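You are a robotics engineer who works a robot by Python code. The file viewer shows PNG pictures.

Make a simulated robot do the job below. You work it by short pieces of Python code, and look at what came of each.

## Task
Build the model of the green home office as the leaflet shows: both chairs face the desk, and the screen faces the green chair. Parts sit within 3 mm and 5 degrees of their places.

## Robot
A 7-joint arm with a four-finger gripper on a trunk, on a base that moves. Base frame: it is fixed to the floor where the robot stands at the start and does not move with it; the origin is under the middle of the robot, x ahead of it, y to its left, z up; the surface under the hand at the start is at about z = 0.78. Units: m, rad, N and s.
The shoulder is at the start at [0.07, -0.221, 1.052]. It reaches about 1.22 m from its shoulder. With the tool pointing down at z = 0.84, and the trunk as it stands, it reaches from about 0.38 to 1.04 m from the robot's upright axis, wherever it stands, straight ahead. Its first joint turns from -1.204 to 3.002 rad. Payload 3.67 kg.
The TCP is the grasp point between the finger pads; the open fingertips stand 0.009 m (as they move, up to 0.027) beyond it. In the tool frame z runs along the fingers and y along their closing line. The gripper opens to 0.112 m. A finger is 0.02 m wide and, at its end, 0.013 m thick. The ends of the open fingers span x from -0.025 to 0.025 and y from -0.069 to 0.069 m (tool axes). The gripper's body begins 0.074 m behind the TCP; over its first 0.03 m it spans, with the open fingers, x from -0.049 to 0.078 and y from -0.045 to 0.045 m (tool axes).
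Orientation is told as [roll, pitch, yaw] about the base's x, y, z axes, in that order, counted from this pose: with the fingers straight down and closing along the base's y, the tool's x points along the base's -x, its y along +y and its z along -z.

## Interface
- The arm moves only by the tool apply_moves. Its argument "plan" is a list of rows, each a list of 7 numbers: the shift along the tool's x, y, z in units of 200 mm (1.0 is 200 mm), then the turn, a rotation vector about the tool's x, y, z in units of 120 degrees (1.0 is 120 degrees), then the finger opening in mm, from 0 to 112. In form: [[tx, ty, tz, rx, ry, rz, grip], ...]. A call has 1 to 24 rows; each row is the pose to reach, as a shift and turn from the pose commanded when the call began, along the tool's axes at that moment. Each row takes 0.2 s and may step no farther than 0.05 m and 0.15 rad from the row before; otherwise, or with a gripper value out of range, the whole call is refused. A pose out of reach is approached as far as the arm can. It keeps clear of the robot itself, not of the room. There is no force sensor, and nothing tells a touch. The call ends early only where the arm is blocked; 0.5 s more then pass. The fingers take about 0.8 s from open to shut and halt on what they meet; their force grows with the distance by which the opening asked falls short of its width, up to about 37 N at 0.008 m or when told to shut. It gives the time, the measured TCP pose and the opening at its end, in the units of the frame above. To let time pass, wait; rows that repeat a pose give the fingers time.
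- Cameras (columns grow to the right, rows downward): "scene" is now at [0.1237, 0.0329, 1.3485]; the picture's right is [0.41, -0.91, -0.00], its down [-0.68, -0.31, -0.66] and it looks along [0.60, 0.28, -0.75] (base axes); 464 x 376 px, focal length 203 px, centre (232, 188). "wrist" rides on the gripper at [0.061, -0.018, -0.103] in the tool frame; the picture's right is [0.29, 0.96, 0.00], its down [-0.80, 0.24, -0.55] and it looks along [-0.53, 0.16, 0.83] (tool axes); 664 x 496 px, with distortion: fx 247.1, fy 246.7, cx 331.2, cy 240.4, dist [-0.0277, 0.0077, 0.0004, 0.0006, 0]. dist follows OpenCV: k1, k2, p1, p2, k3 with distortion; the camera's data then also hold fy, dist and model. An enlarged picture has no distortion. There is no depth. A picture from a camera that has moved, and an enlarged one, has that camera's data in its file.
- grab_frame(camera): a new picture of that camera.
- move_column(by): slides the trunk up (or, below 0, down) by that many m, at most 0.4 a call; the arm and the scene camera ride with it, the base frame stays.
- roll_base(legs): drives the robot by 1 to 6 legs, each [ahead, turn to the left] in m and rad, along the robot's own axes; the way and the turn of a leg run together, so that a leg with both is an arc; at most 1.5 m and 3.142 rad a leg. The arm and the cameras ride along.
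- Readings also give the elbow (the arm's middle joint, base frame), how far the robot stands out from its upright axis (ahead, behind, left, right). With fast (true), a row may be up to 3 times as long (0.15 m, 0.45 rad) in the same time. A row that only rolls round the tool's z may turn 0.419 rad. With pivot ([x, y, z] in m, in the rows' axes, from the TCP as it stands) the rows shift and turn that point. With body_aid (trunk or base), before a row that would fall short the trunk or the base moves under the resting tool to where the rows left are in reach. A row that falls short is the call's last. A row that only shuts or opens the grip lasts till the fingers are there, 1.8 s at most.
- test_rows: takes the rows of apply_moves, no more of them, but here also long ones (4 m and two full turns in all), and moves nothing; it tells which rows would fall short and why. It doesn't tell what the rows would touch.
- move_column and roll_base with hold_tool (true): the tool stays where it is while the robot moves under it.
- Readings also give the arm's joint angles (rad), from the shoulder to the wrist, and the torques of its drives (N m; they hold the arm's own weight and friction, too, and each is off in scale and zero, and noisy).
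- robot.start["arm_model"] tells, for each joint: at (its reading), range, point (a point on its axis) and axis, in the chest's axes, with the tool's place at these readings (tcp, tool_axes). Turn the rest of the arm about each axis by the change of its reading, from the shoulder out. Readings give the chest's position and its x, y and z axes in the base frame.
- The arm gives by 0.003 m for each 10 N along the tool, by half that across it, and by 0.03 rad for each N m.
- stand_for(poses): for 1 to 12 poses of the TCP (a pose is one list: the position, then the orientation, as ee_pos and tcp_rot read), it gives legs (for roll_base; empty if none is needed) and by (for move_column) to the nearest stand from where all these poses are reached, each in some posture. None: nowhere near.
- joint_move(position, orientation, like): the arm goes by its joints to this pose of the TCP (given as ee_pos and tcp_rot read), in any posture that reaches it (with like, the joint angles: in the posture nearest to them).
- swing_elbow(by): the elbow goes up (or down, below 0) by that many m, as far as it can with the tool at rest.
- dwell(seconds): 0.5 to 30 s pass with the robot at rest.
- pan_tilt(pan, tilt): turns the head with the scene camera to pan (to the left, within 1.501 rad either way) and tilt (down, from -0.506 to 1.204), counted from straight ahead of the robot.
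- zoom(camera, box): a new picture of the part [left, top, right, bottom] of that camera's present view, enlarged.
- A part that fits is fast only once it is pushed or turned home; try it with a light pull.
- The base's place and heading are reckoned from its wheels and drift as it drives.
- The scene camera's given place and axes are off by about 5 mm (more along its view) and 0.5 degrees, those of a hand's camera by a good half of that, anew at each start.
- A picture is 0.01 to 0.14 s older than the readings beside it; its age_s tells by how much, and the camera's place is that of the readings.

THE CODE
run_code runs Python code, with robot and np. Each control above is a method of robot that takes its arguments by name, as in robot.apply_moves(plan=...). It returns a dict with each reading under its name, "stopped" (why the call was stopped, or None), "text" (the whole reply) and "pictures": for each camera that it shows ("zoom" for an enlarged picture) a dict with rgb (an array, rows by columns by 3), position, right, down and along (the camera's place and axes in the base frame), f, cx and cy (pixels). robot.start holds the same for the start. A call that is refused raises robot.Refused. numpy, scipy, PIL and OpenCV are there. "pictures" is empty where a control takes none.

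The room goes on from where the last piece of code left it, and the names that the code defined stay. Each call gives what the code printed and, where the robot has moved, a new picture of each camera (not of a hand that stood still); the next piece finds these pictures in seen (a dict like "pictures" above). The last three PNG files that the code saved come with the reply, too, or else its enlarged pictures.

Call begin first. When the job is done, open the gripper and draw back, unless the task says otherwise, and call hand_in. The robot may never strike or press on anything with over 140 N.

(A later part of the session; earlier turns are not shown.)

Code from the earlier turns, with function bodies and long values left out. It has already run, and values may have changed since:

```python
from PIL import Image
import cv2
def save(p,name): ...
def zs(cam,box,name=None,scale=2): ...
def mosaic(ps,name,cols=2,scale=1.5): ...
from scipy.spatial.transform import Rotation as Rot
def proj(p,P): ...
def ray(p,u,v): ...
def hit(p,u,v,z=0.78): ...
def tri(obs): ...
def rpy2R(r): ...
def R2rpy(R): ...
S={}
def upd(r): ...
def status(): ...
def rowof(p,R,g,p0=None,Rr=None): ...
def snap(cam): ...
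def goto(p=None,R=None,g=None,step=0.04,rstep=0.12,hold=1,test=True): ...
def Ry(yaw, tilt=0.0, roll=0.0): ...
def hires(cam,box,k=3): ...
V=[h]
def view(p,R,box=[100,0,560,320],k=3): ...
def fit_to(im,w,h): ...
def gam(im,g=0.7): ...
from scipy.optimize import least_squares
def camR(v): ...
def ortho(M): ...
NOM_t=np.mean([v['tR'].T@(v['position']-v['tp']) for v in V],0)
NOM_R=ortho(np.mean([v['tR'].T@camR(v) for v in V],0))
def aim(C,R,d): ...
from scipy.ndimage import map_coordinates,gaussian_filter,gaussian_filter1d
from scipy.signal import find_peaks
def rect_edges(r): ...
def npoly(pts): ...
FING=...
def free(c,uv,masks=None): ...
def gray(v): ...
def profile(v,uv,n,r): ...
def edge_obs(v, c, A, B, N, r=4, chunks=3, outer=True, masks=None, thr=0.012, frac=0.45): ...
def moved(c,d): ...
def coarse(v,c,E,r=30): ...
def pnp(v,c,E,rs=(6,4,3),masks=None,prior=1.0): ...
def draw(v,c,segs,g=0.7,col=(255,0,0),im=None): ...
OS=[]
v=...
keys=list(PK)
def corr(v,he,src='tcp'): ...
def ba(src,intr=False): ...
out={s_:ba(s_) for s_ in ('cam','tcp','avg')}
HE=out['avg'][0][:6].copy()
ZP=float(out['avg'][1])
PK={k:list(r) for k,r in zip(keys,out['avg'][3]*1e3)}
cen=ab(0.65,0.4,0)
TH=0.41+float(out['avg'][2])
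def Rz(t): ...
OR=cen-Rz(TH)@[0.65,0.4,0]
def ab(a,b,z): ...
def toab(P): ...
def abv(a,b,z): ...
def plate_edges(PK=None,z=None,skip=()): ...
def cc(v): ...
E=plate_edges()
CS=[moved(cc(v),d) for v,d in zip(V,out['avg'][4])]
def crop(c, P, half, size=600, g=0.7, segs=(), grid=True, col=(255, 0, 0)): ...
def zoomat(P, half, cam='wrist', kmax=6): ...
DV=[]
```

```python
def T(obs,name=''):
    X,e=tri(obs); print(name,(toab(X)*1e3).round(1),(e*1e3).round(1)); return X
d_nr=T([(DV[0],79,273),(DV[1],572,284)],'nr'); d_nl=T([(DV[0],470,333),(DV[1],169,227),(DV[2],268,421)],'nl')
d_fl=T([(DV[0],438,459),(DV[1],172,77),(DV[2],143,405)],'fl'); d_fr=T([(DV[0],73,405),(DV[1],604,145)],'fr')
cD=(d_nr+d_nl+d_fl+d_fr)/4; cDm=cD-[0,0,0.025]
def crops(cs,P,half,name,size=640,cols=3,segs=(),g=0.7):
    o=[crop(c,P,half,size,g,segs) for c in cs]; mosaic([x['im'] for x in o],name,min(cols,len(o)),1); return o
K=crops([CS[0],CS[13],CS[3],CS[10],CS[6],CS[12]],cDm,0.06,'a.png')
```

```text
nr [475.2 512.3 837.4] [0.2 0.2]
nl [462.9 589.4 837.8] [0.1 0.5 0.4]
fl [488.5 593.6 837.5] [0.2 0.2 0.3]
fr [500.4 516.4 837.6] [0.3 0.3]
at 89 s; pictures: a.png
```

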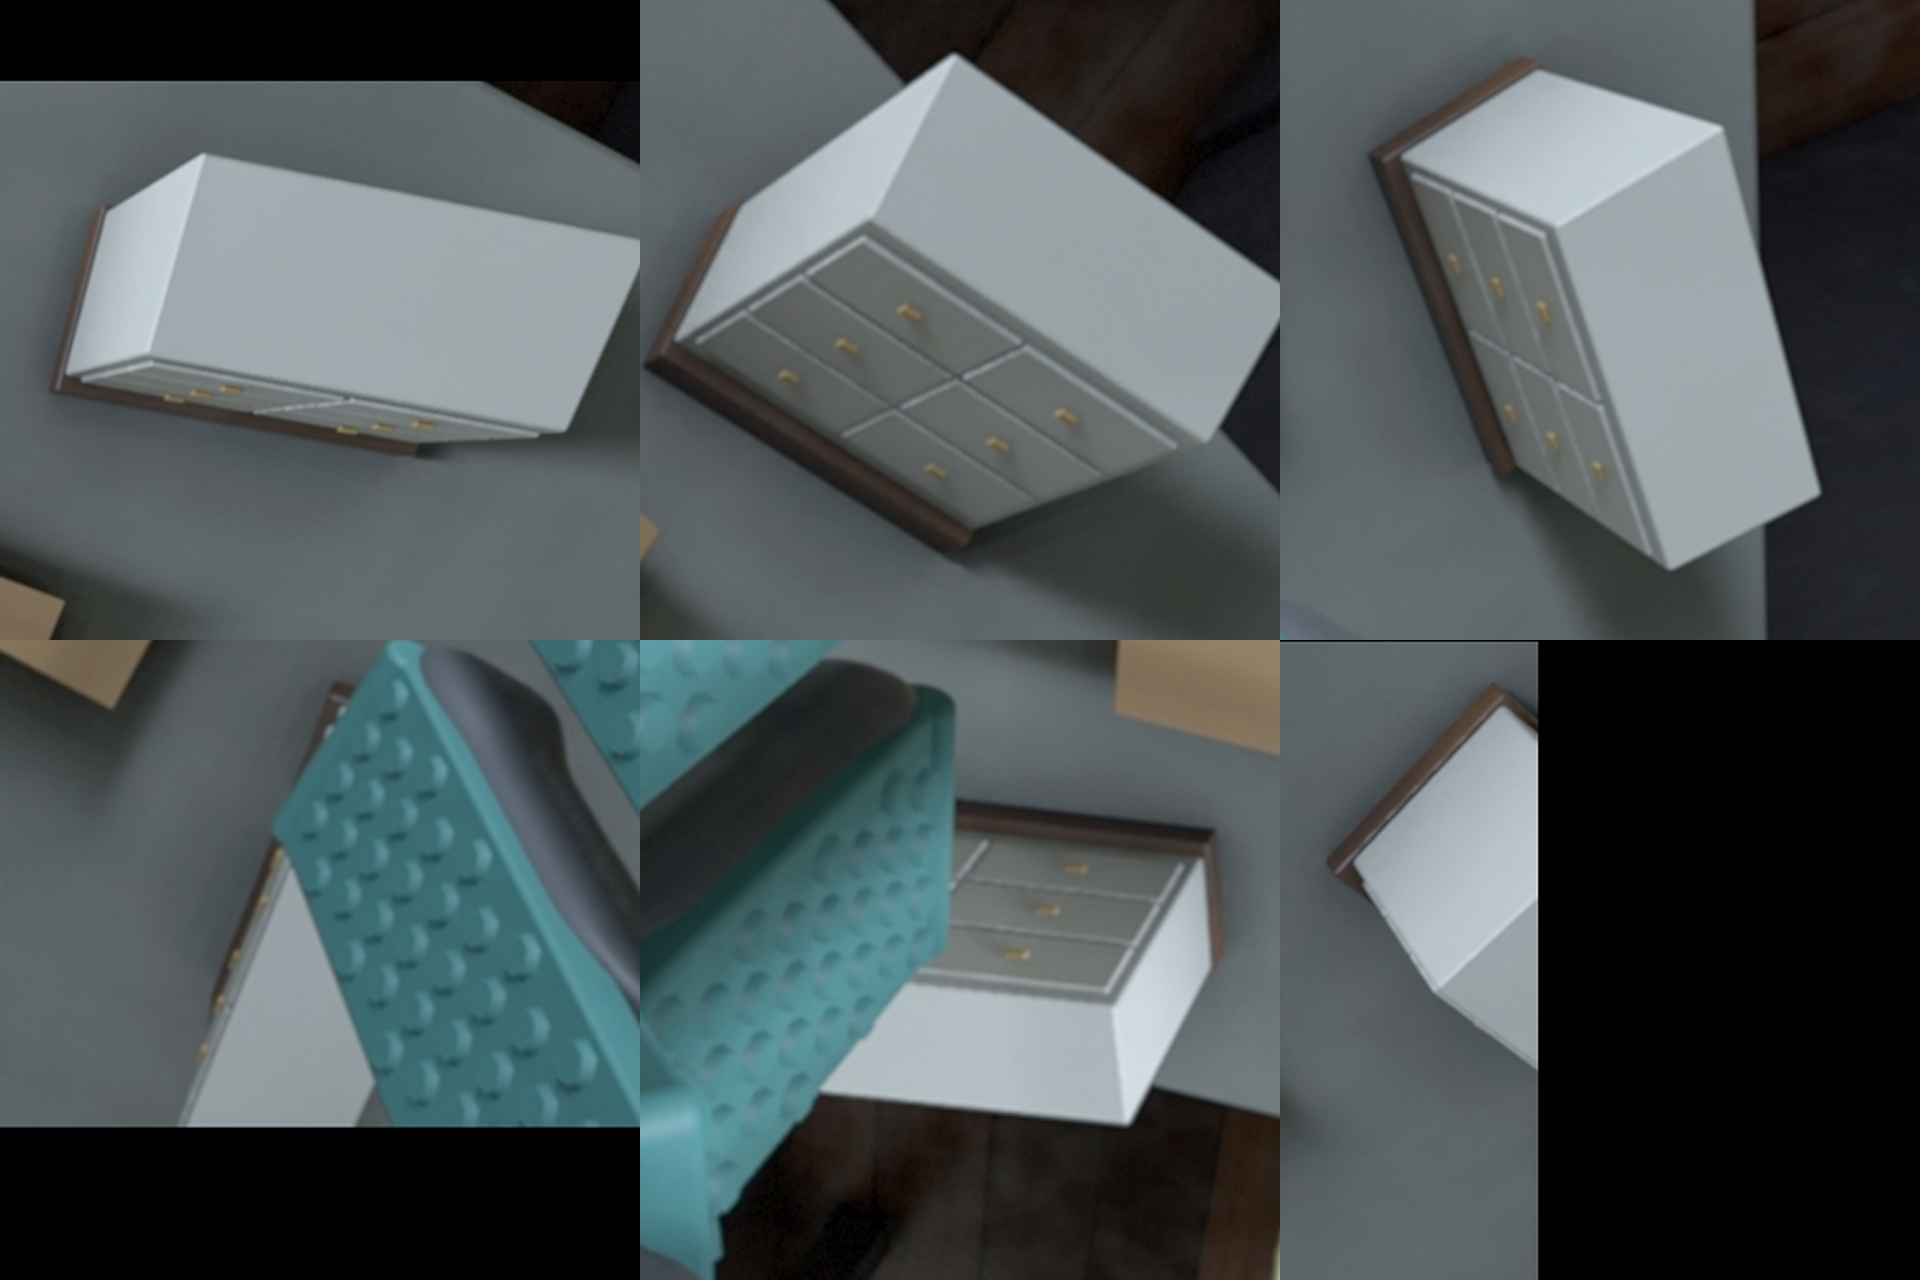

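```python
p_fr=T([(K[0],58,390),(K[1],19,360),(K[2],105,160),(K[4],564,205),(K[5],55,232),(DV[1],573,81)],'fr top')
T([(K[0],51,392),(K[1],5,366),(K[2],89,155),(K[4],575,189),(K[5],47,221)],'fr bot')
p_nr=T([(K[0],104,207),(K[2],261,64),(K[5],223,54),(DV[0],105,231)],'nr top')
T([(K[2],244,58),(K[5],215,44)],'nr bot')
p_fl=T([(K[1],332,541),(K[2],228,474),(DV[1],206,23)],'fl top')
p_nl=hit(DV[0],439,281,p_fr[2]); print(toab(p_nl)*1e3)
ex=(d_fl+d_nl-d_fr-d_nr); ex[2]=0; ex/=np.linalg.norm(ex); ey=np.cross([0,0,1],ex)
for p in (d_fr,d_nr,d_fl,d_nl,p_fr,p_nr,p_fl,p_nl): print((1e3*np.array([(p-cD)@ex,(p-cD)@ey,p[2]])).round(1))
K2=crops([CS[7],CS[8],CS[5],CS[11],CS[10],CS[13]],ab(0.745,0.52,0.805),0.03,'a.png')
K3=crops([CS[7],CS[0],CS[5],CS[11],CS[10],CS[6]],ab(0.55,0.265,0.805),0.03,'b.png')
```

```text
fr top [502.8 516.7 786. ] [0.4 0.8 0.5 0.7 0.7 1.1]
fr bot [502.4 517.1 779.6] [0.1 0.2 0.  0.1 0.2]
nr top [474.  511.7 787.2] [0.3 0.2 0.9 0.8]
nr bot [473.  512.7 779.5] [0. 0.]
fl top [491.3 594.  789.3] [0.1 0.6 0.7]
[461.92207435 590.67274624 786.01672449]
[-39.  -12.8 837.6]
[-39.1  12.8 837.4]
[ 39.2 -13.  837.5]
[ 39.   13.  837.8]
[-39.  -15.2 786. ]
[-39.5  14.  787.2]
[ 39.1 -15.9 789.3]
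[ 40.4  13.7 786. ]
at 89 s; pictures: a.png, b.png
```

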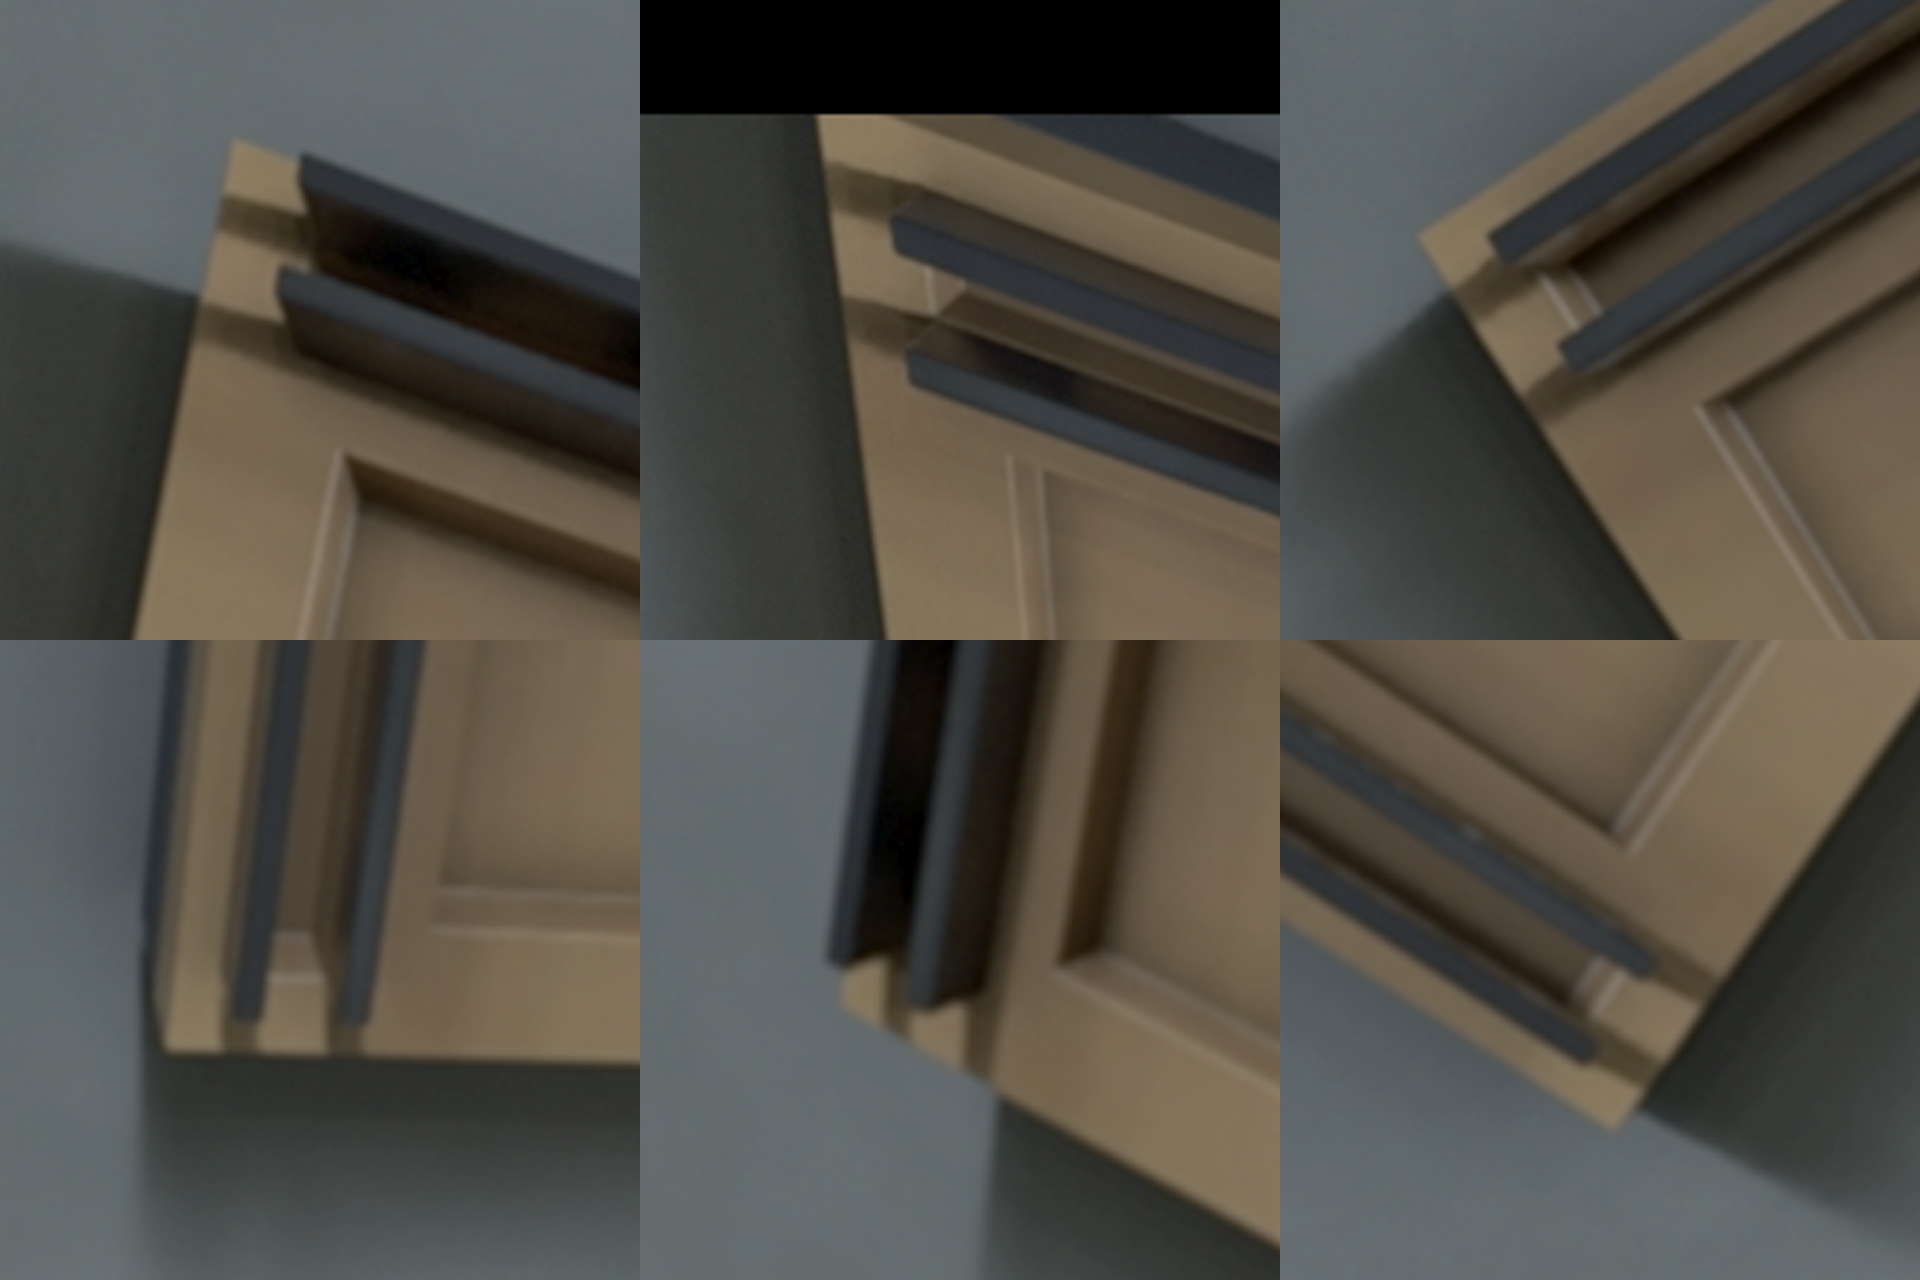

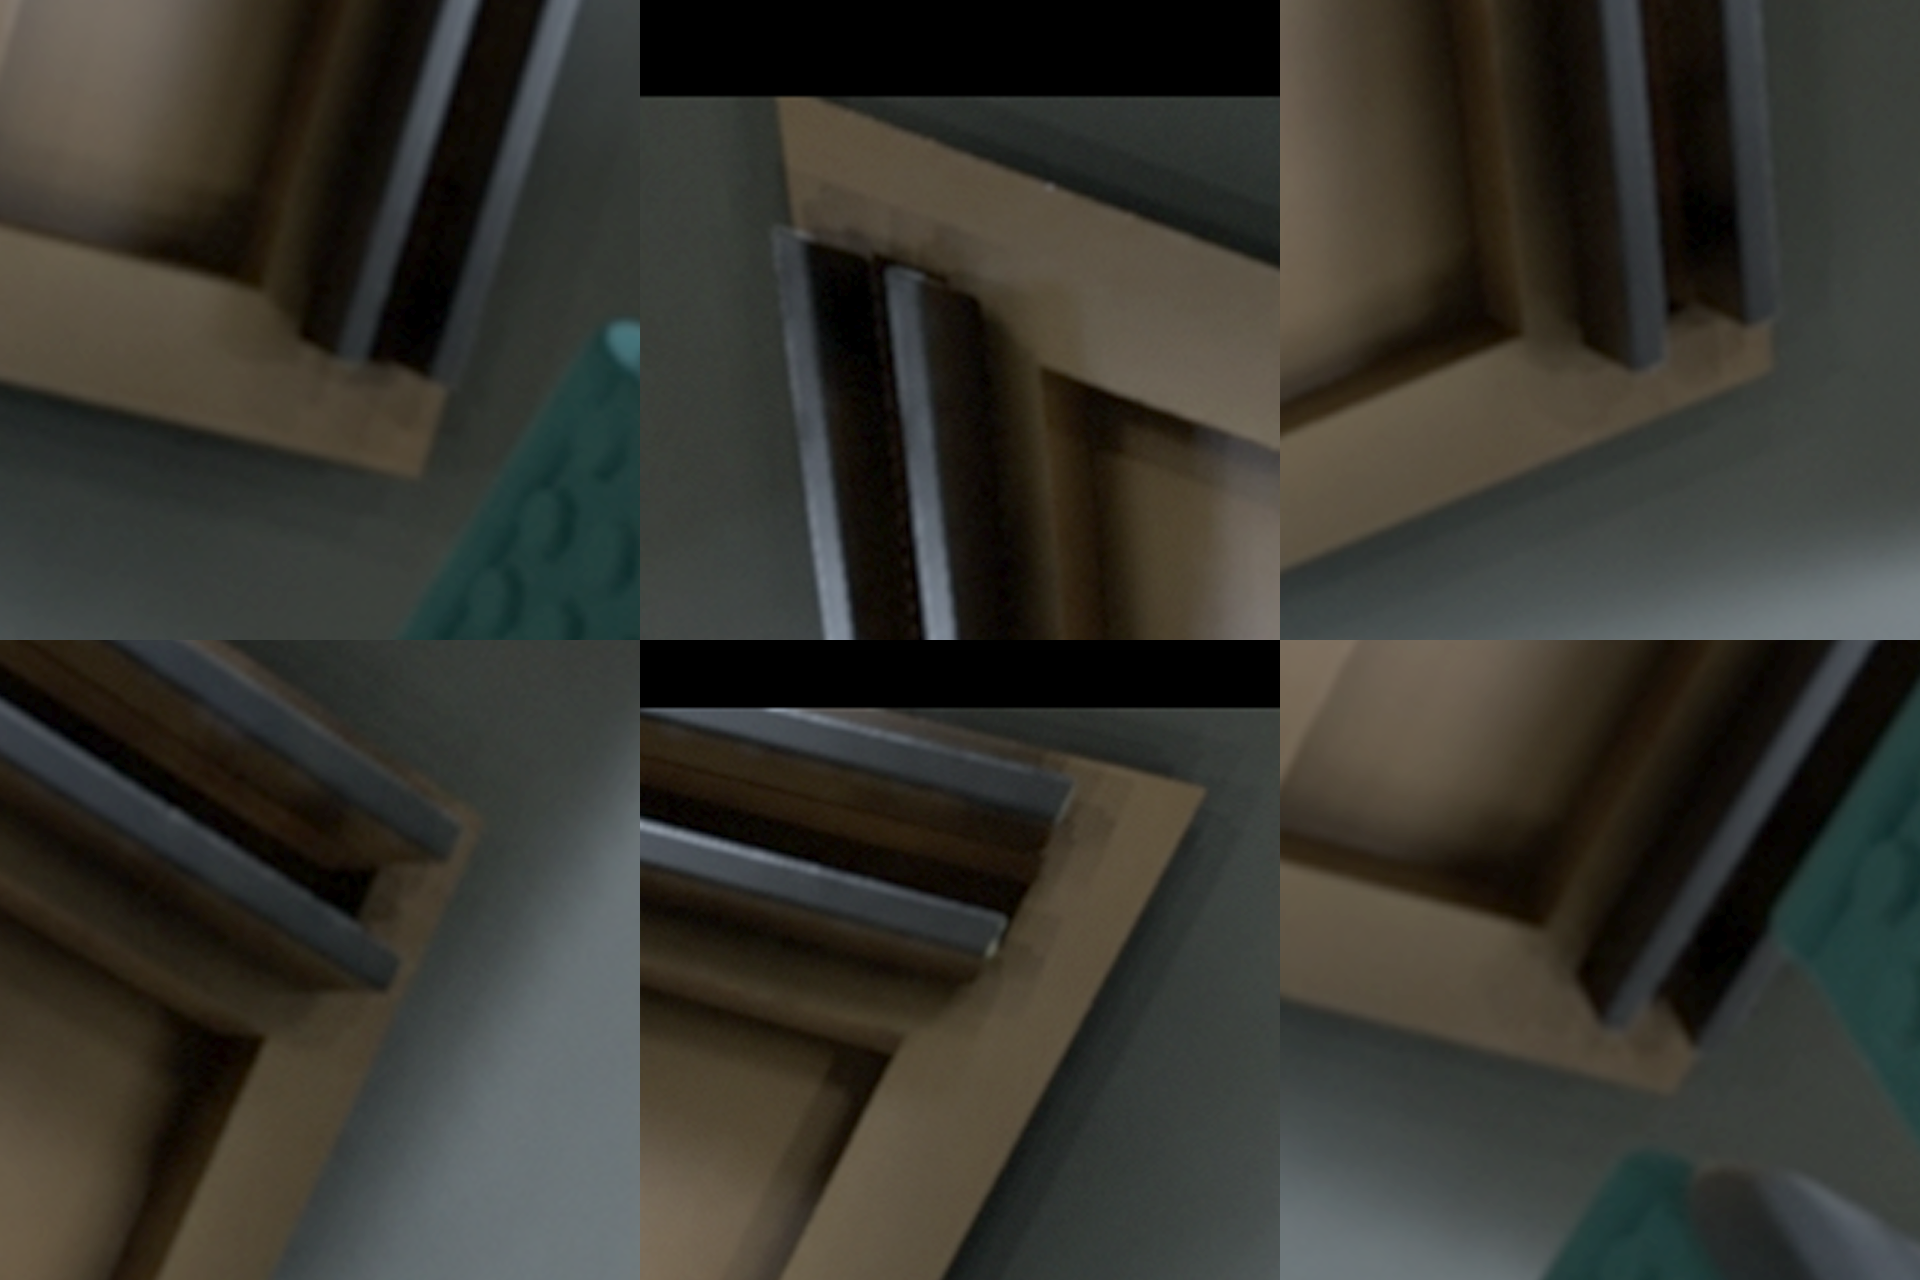

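```python
def TT(K,pts,name): return T([(K[i],*p) for i,p in enumerate(pts) if p is not None],name)
TT(K2,[(341,452),(370,455),(417,405),(434,289),(418,325),(349,210)],'rim')
TT(K2,[(357,499),None,(449,402),(439,248),(463,311),(337,191)],'bottom')
TT(K2,[(302,152),(252,215),(207,237),(233,382),(187,322),(306,426)],'outer rail outer')
TT(K2,[(298,181),(255,250),(223,264),(261,382),(211,329),(320,405)],'outer rail inner')
TT(K2,[(281,266),(267,346),(279,347),(340,385),(268,365),(367,340)],'inner rail outer')
TT(K2,[(276,293),(270,381),(296,374),(367,385),(292,372),(381,319)],'inner rail inner')
TT(K2,[(234,138),None,(139,236),(166,412),None,(337,491)],'plate corner')
print('groove end',toab(hit(K2[3],297,338,ZP))*1e3,toab(hit(K2[3],293,295,ZP-0.008))*1e3,toab(hit(K2[3],293,295,ZP-0.010))*1e3,toab(hit(K2[3],293,295,ZP-0.006))*1e3)
TT(K3,[(337,355),(280,274),(352,373),(388,353),(351,318)],'R inner inner')
TT(K3,[(364,362),(245,266),(384,360),(402,322),(368,277)],'R inner outer')
TT(K3,[(432,378),(165,238),(466,326),(447,220),(419,182)],'R outer inner')
TT(K3,[(459,385),(132,228),(498,314),(462,189),(436,143)],'R outer outer')
TT(K3,[(420,478),None,(494,367),(484,180),(566,150)],'plate')
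TT(K3,[(262,290),(402,367),(242,335),(264,398),(249,414)],'ca pocket')
K4=crops([CS[7],CS[8],CS[2],CS[13],CS[12],CS[6]],ab(0.745,0.262,0.812),0.03,'a.png')
K5=crops([CS[7],CS[8],CS[13]],ab(0.745,0.262,0.94),0.03,'b.png')
```

```text
rim [735.1 516.4 804.2] [0.2 0.3 0.3 0.4 0.4 0.1]
bottom [734.1 515.6 798.9] [0.  0.5 0.7 0.2 0.6]
outer rail outer [753.7 521.9 813. ] [0.3 0.1 0.1 0.  0.2 0.2]
outer rail inner [751.3 521.9 812.8] [0.4 0.1 0.3 0.1 0.2 0.2]
inner rail outer [744.2 522.  812.8] [0.4 0.3 0.1 0.1 0.2 0.4]
inner rail inner [741.8 521.9 812.8] [0.3 0.2 0.1 0.1 0.2 0.3]
plate corner [757.7 530.9 804.5] [0.4 0.1 0.2 0.3]
groove end [746.65552247 522.71318524 804.05149688] [745.82655538 523.02189136 796.05149688] [745.39999655 524.28617723 794.05149688] [746.2531142  521.7576055  798.05149688]
R inner inner [547.6 266.3 812.5] [0.6 0.2 0.1 0.2 0.3]
R inner outer [547.8 263.8 812.9] [0.4 0.1 0.1 0.5 0.4]
R outer inner [547.8 256.7 812.5] [0.4 0.2 0.1 0.1 0.2]
R outer outer [548.  254.3 813. ] [0.4 0.1 0.1 0.4 0.2]
plate [537.7 250.4 804.2] [0.2 0.1 0.4 0.1]
ca pocket [551.6 271.7 804.5] [0.5 0.2 0.2 0.3 0.8]
at 89 s; pictures: a.png, b.png
```

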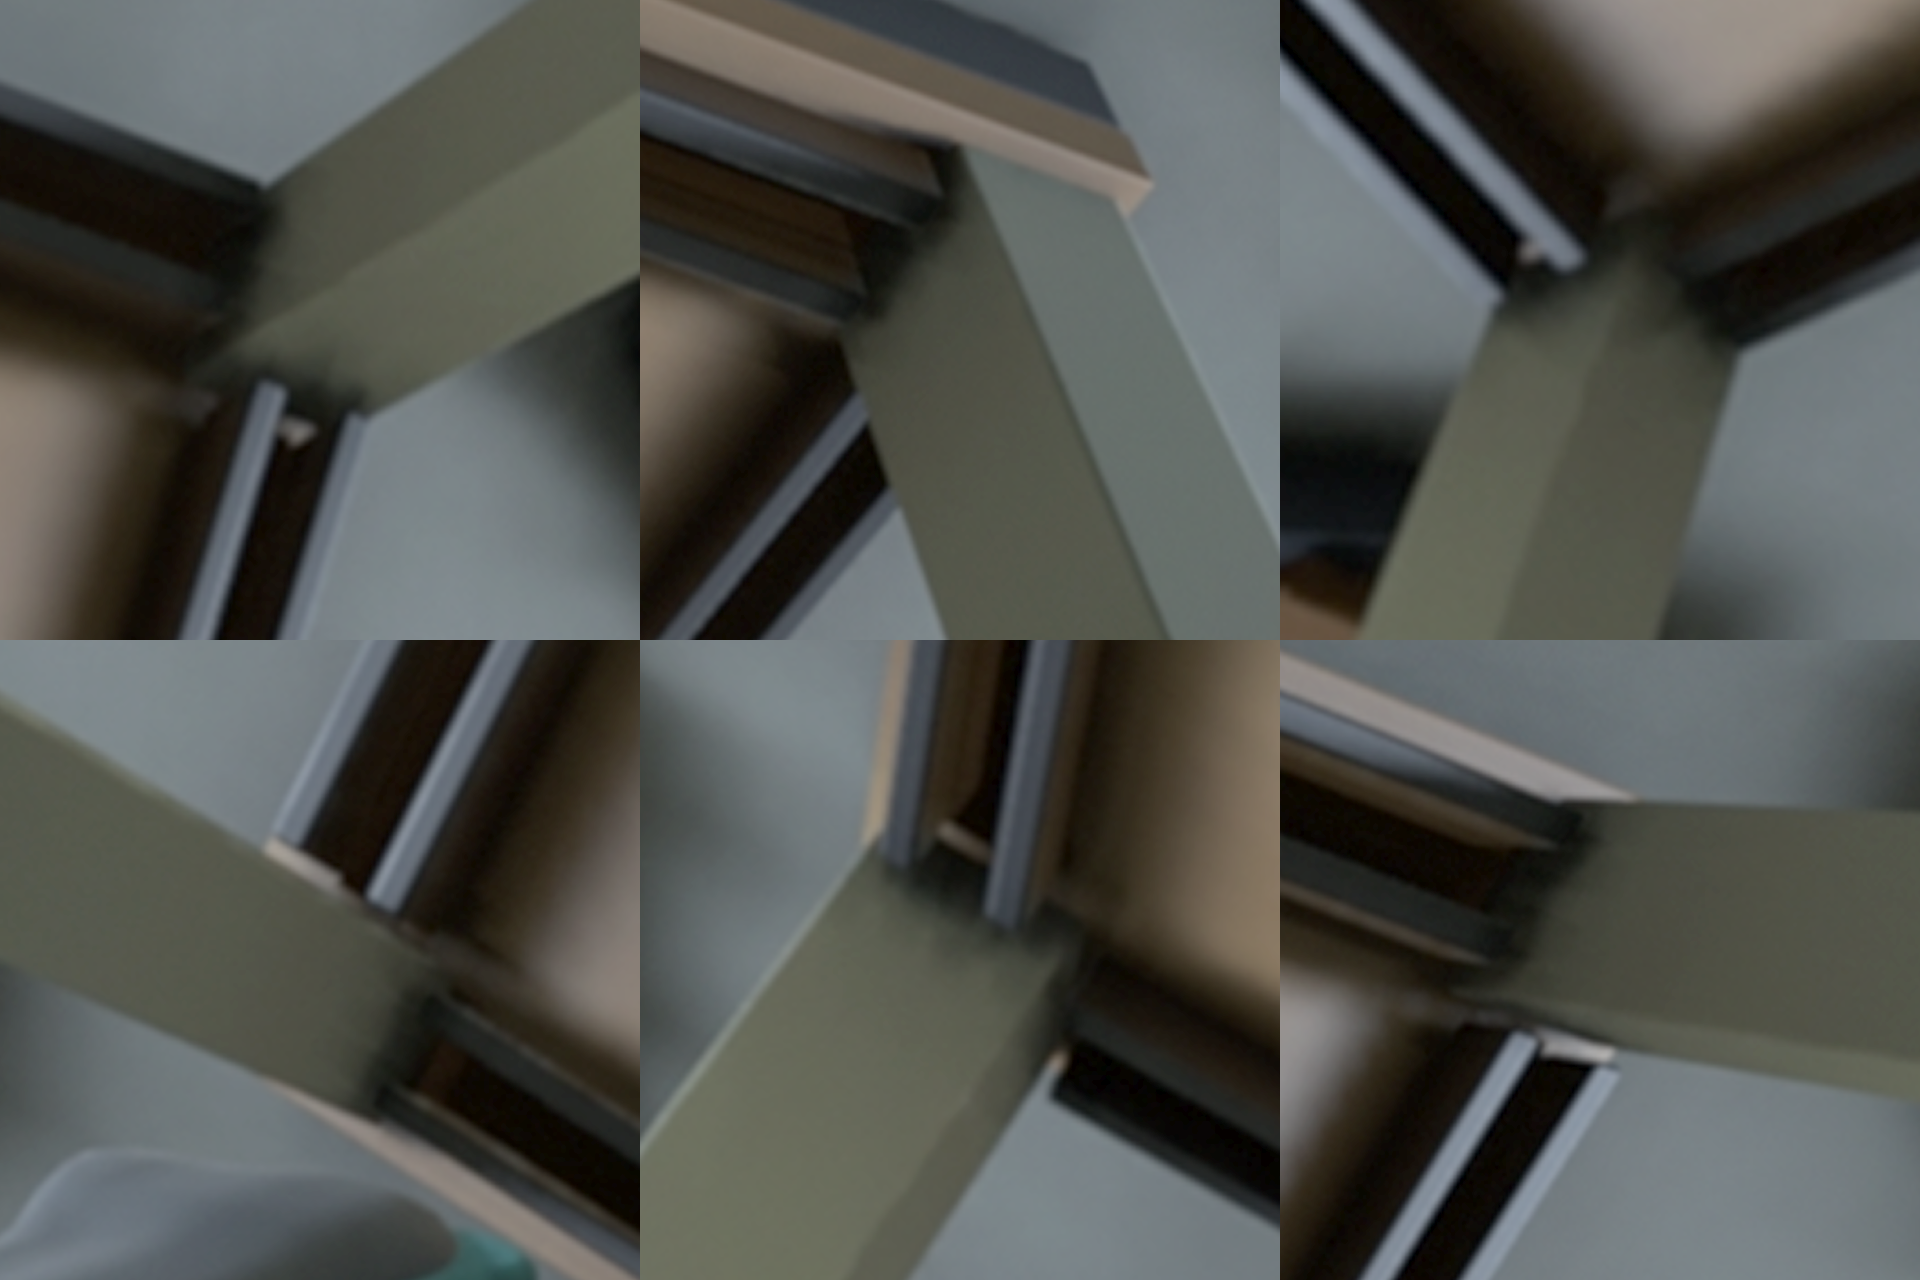

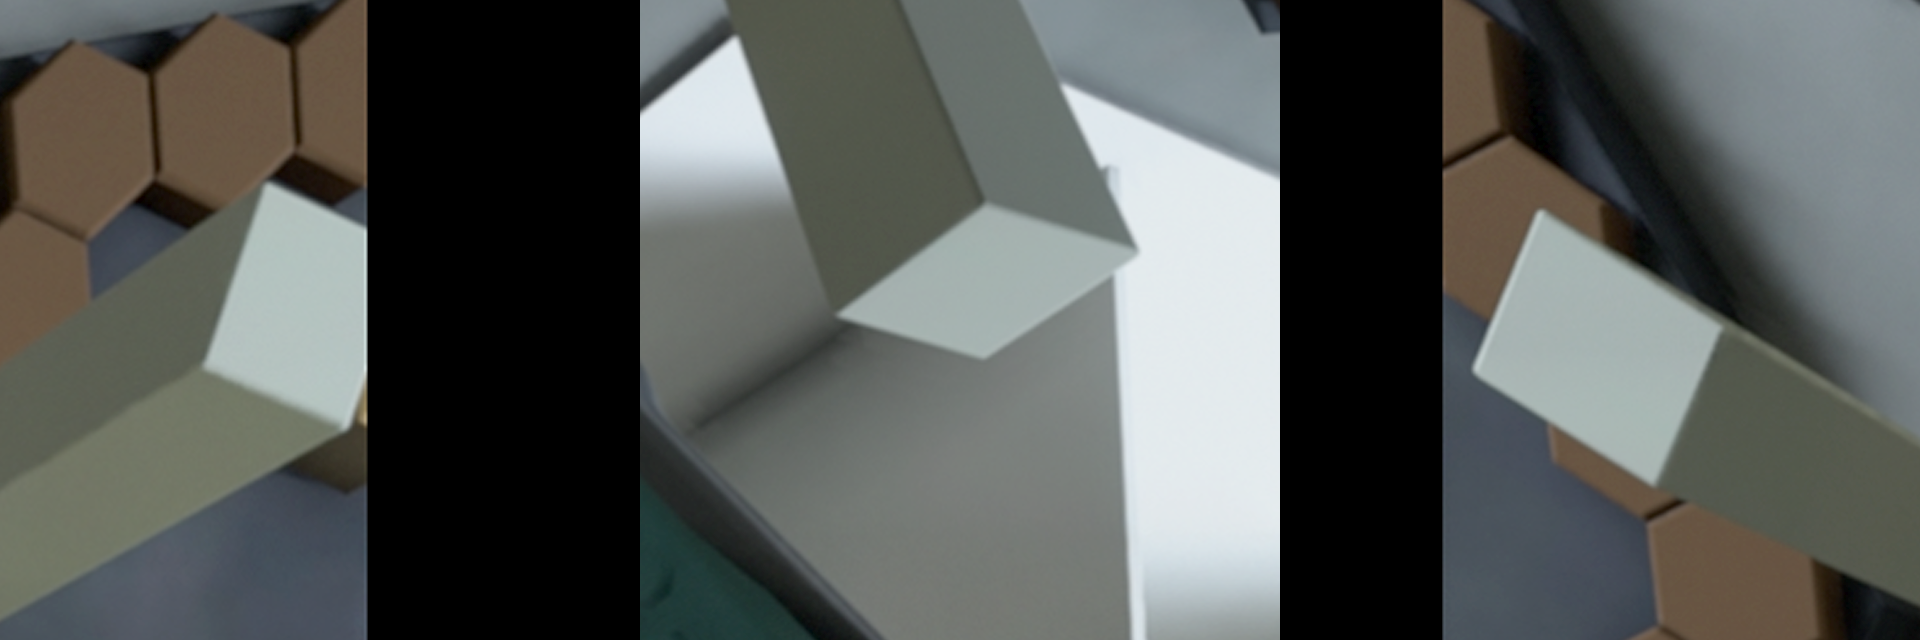

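```python
TT(K5,[(266,181),(346,202),(377,486)],'post far-left')
TT(K5,[(204,367),(197,316),(443,327)],'post near-left')
TT(K5,[(346,430),(344,359),(260,210)],'post near-right')
TT(K5,[None,(500,252),(193,372)],'post far-right')
print('rail ends',toab(hit(K4[3],381,267,0.8128))*1e3,toab(hit(K4[4],368,290,0.8128))*1e3,toab(hit(K4[0],272,382,0.8128))*1e3,toab(hit(K4[3],384,458,0.8128))*1e3,toab(hit(K4[1],296,212,0.8128))*1e3)
goto(ab(0.55,0.45,0.98),Ry(0),hold=2)
FP={};FS={}
for g in (112,60,40,25,0):
    goto(g=g,hold=4); upd(robot.dwell(seconds=0.5)); FP[g]=cc(hires('wrist',[170,100,502,348],2)); FS[g]=zoomat(S['p']+[0,0,0.02],0.09,'scene'); print(g,S['w'])
mosaic([gam(FP[g]['rgb']) for g in FP],'a.png',3,1); mosaic([gam(FS[g]['rgb']) for g in FP],'b.png',3,1.3)
```

```text
post far-left [755.9 269.9 937.5] [0.2 0.1 0.3]
post near-left [739.5 269.7 937.6] [0.3 0.2 0.2]
post near-right [739.6 252.9 937.6] [0.3 0.1 0.2]
post far-right [755.7 252.7 937.3] [0.2 0.2]
rail ends [737.78298451 264.90543959 812.8       ] [738.30573664 265.6494107  812.8       ] [738.05623992 265.1712135  812.8       ] [752.56092581 272.29342084 812.8       ] [752.81058553 271.45777302 812.8       ]
112 0.1118
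60 0.0603
40 0.0408
25 0.0253
0 0.0
at 102 s; pictures: scene, wrist, a.png, b.png
```

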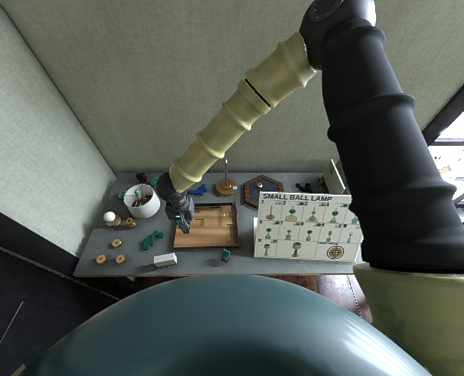

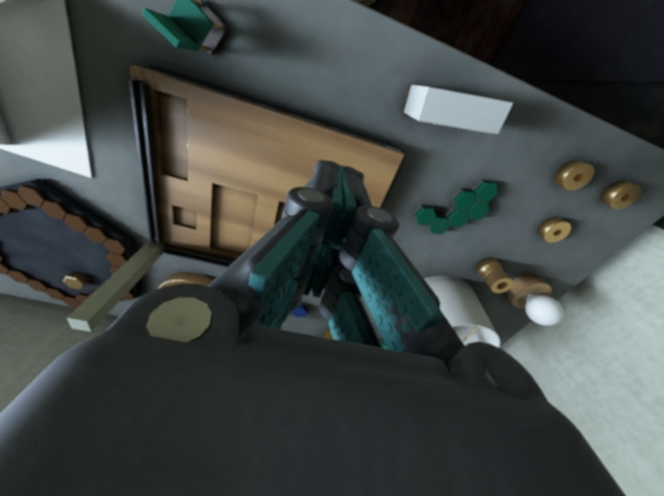

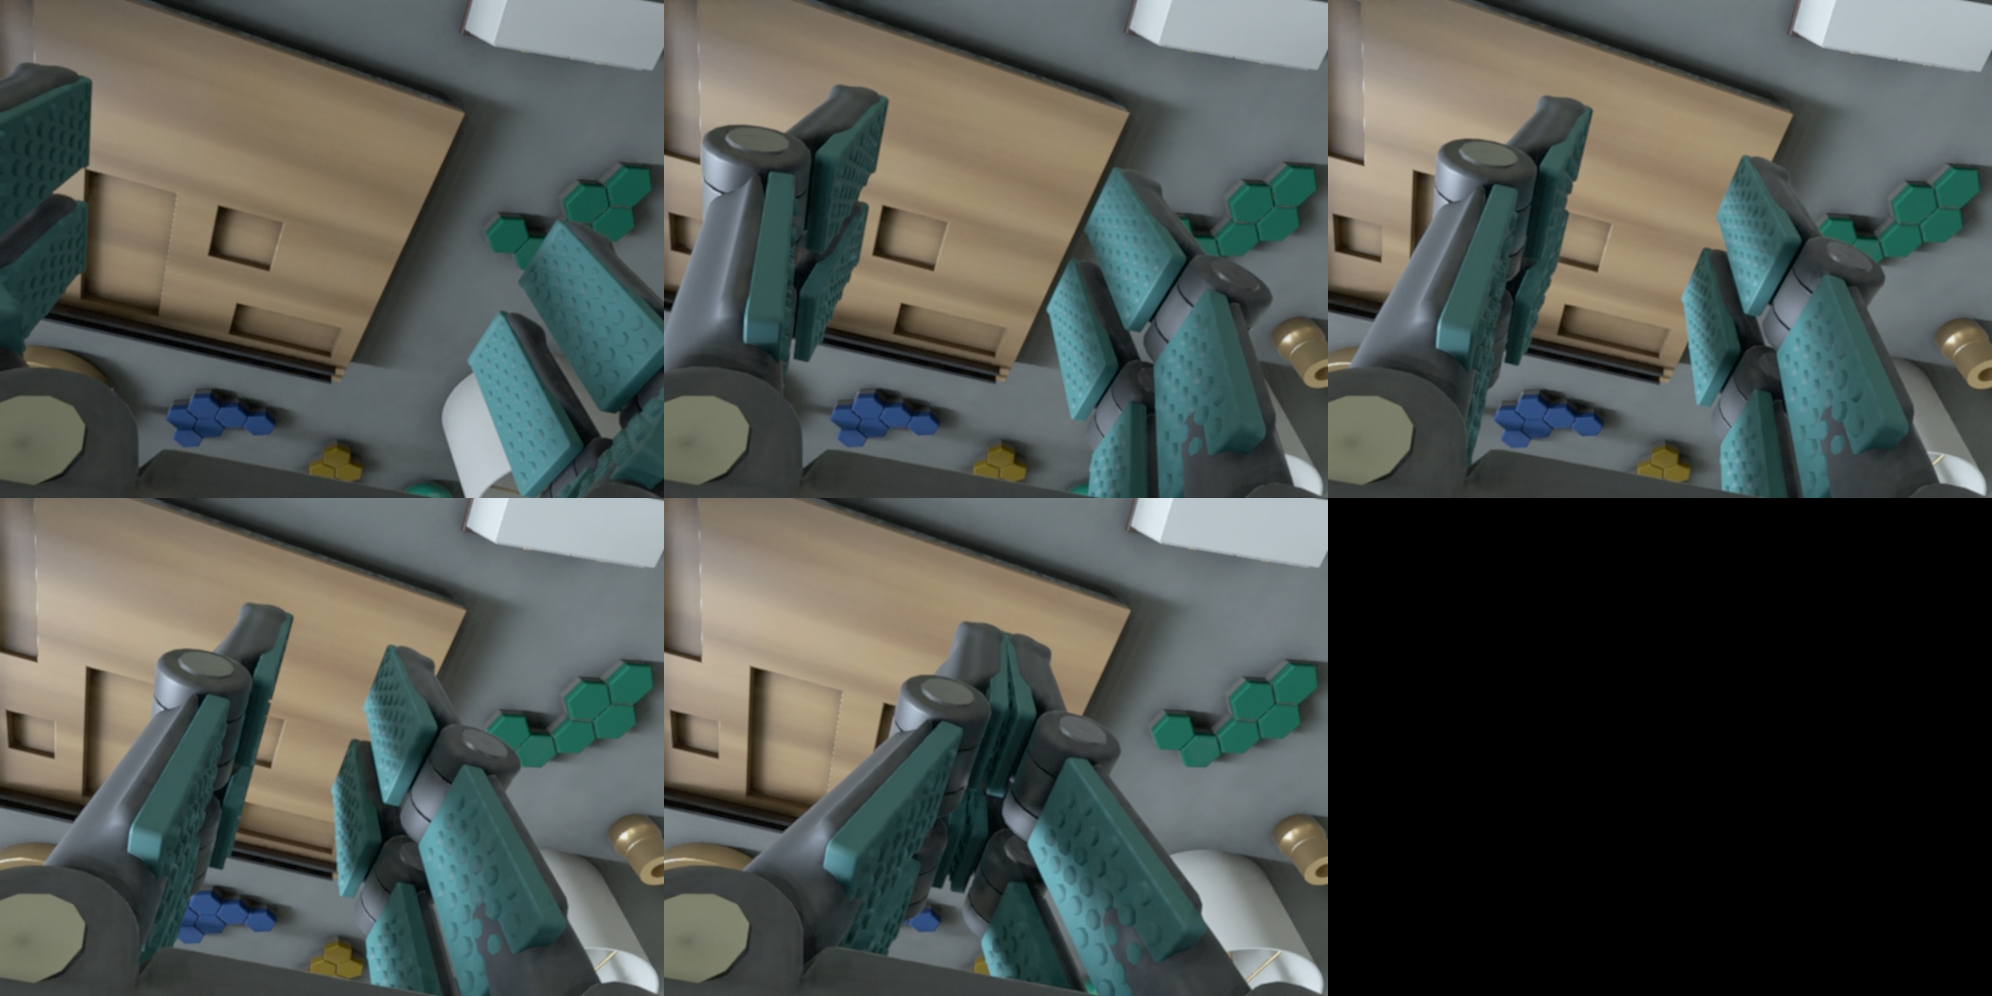

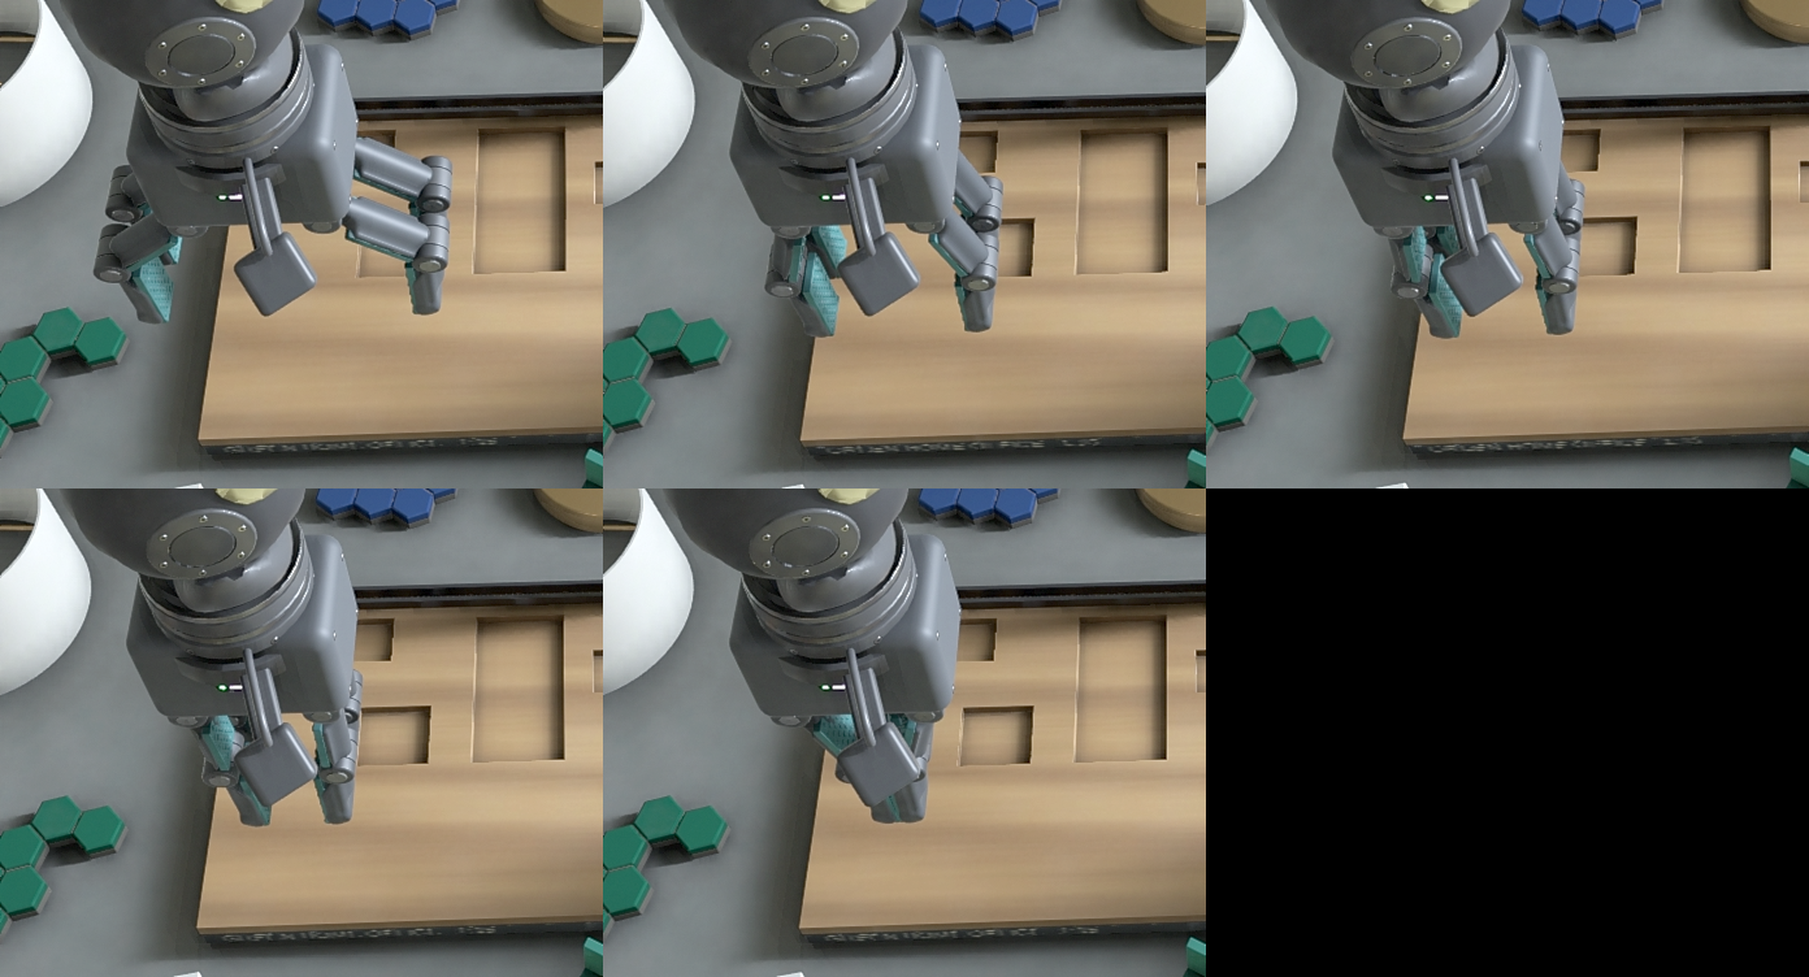

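```python
NOMc=NOM_t+NOM_R@HE[:3]; NOMRc=NOM_R@Rot.from_rotvec(HE[3:]).as_matrix()
def toolcam(v):
    o=dict(v); o.update(position=NOMc,right=NOMRc[:,0],down=NOMRc[:,1],along=NOMRc[:,2]); return o
def hitax(c,u,v,ax,val):
    d=ray(c,u,v); return c['position']+d*(val-c['position'][ax])/d[ax]
for g,pts in {112:[(558,222),(519,277),(501,312),(467,359)],60:[(452,168),(421,225),(409,260),(383,309)],40:[(416,156),(389,214),(376,248),(354,297)],25:[(388,147),(364,204),(350,242),(332,291)]}.items():
    c=toolcam(FP[g]); print(g,[ (hitax(c,*p,0,x)*1e3).round(1) for p,x in zip(pts,(0.025,0.005,-0.005,-0.025))], [ (hitax(c,*p,1,FP[g]['w']/2+0.0007)*1e3).round(1) for p in pts])
c=toolcam(FP[112]); print([(hitax(c,*p,1,-0.0566)*1e3).round(1) for p in [(91,79),(88,165),(87,203),(84,270)]])
print('pad root',(hitax(toolcam(FP[40]),1800-1328,250,1,0.021)*1e3).round(1),(hitax(toolcam(FP[40]),1752-1328,315,1,0.021)*1e3).round(1))
```

```text
112 [array([25. , 56.4,  7. ]), array([ 5. , 58.9, 12.1]), array([-5. , 57.3,  7.8]), array([-25. ,  56.9,   8.8])] [array([24.9, 56.6,  7.2]), array([ 6.7, 56.6,  8.6]), array([-4.4, 56.6,  6.8]), array([-24.7,  56.6,   8.4])]
60 [array([25. , 31.7, 24.6]), array([ 5. , 32. , 28.3]), array([-5. , 31.6, 23.7]), array([-25. ,  30.9,  24.1])] [array([25.7, 30.8, 22.3]), array([ 6.4, 30.8, 25.2]), array([-4. , 30.8, 21.7]), array([-24.9,  30.8,  23.9])]
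40 [array([25. , 21.3, 25.4]), array([ 5. , 21.9, 29.7]), array([-5. , 21.1, 25.6]), array([-25. ,  21.1,  26.7])] [array([25.2, 21.1, 24.6]), array([ 6.2, 21.1, 26.8]), array([-4.9, 21.1, 25.5]), array([-25. ,  21.1,  26.7])]
25 [array([25. , 13.3, 25.8]), array([ 5. , 14.2, 31.8]), array([-5. , 12.8, 25. ]), array([-25. ,  13.6,  27. ])] [array([25. , 13.3, 25.9]), array([ 6.5, 13.3, 28.2]), array([-6.2, 13.3, 27.3]), array([-24.3,  13.3,  26. ])]
[array([ 25.1, -56.6,   8.5]), array([  5.1, -56.6,   8.5]), array([ -5.2, -56.6,   8.7]), array([-25.5, -56.6,   8.3])]
pad root [ 28.2  21.  -29.6] [  9.7  21.  -25.2]
at 102 s; pictures: none, as the robot has not moved
```

```python
PK['ca'][2]=271.8; PK['pl']=[537.4,757.7,250.4,531.0]
def yawnow(): 
    x=Rz(TH).T@S['R'][:,0]; return np.arctan2(-x[1],-x[0])
def spin(dy,p=None):
    # turn about the vertical by dy (any size), optionally moving to p
    n=int(np.ceil(abs(dy)/1.5)); p0=S['p'].copy(); R=S['R'].copy(); p=p0 if p is None else np.asarray(p)
    for i in range(1,n+1): goto(p0+(p-p0)*i/n,Rz(dy*i/n)@R)
def rel(d=(0,0,0),rv=(0,0,0),g=None,step=0.01,hold=2,pivot=None):
    # relative to the commanded pose; d, rv in plate axes
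    if g is not None: S['g']=float(g)
    dt=S['R'].T@Rz(TH)@np.asarray(d,float); rt=S['R'].T@Rz(TH)@np.asarray(rv,float)
    n=max(1,int(np.ceil(max(np.linalg.norm(dt)/step,np.linalg.norm(rt)/0.1)))); assert n+hold<=24
    fr=[(i+1)/n for i in range(n)]+[1]*hold
    kw={} if pivot is None else dict(pivot=[float(x) for x in pivot])
    r=upd(robot.apply_moves(plan=[[*map(float,dt*f/0.2),*map(float,rt*f/np.radians(120)),S['g']] for f in fr],**kw))
    return r
def st():
    r=S['r']; rv=Rot.from_matrix(Ry(yawnow()).T@S['R']).as_rotvec()
    print('t',r['time'],'ab',(toab(S['p'])*1e3).round(1),'yaw',round(np.degrees(yawnow()),2),'tilt',rv[:2].round(3),'w',S['w'],'q',np.round(r['joint angles'],2),'tq',np.round(r['joint torques'],1))
def box_segs(c,R,lo,hi):
    C=[c+R@np.array([x,y,z]) for x in (lo[0],hi[0]) for y in (lo[1],hi[1]) for z in (lo[2],hi[2])]
    return [(C[i],C[j]) for i in range(8) for j in range(i+1,8) if (i^j) in (1,2,4)]
psi=np.arctan2(*(Rz(TH).T@ex)[[1,0]])+np.pi; print(np.degrees(psi),toab(cD))
goto(g=52)
spin(psi,cD+[0,0,0.12]); goto(cD+[0,0,0.045],Ry(psi),hold=3); st()
Rd=np.stack([ex,ey,[0,0,1]],1)
c=cc(hires('wrist',[220,60,442,226],3)); Image.fromarray(draw(c,c,box_segs(cD,Rd,(-.039,-.013,-.051),(.039,.013,0)))).resize((1328,992)).save('a.png')
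```

```text
278.95513792093 [0.48173914 0.5529142  0.83760031]
t 115.0 ab [483.2 551.  884.4] yaw -80.68 tilt [0. 0.] w 0.0517 q [ 1.74 -0.22  0.94  1.91 -1.64 -0.89 -2.81] tq [41.7  3.2 23.1 -1.4  0.2 -0.2  0.1]
at 115 s; pictures: scene, wrist, a.png
```

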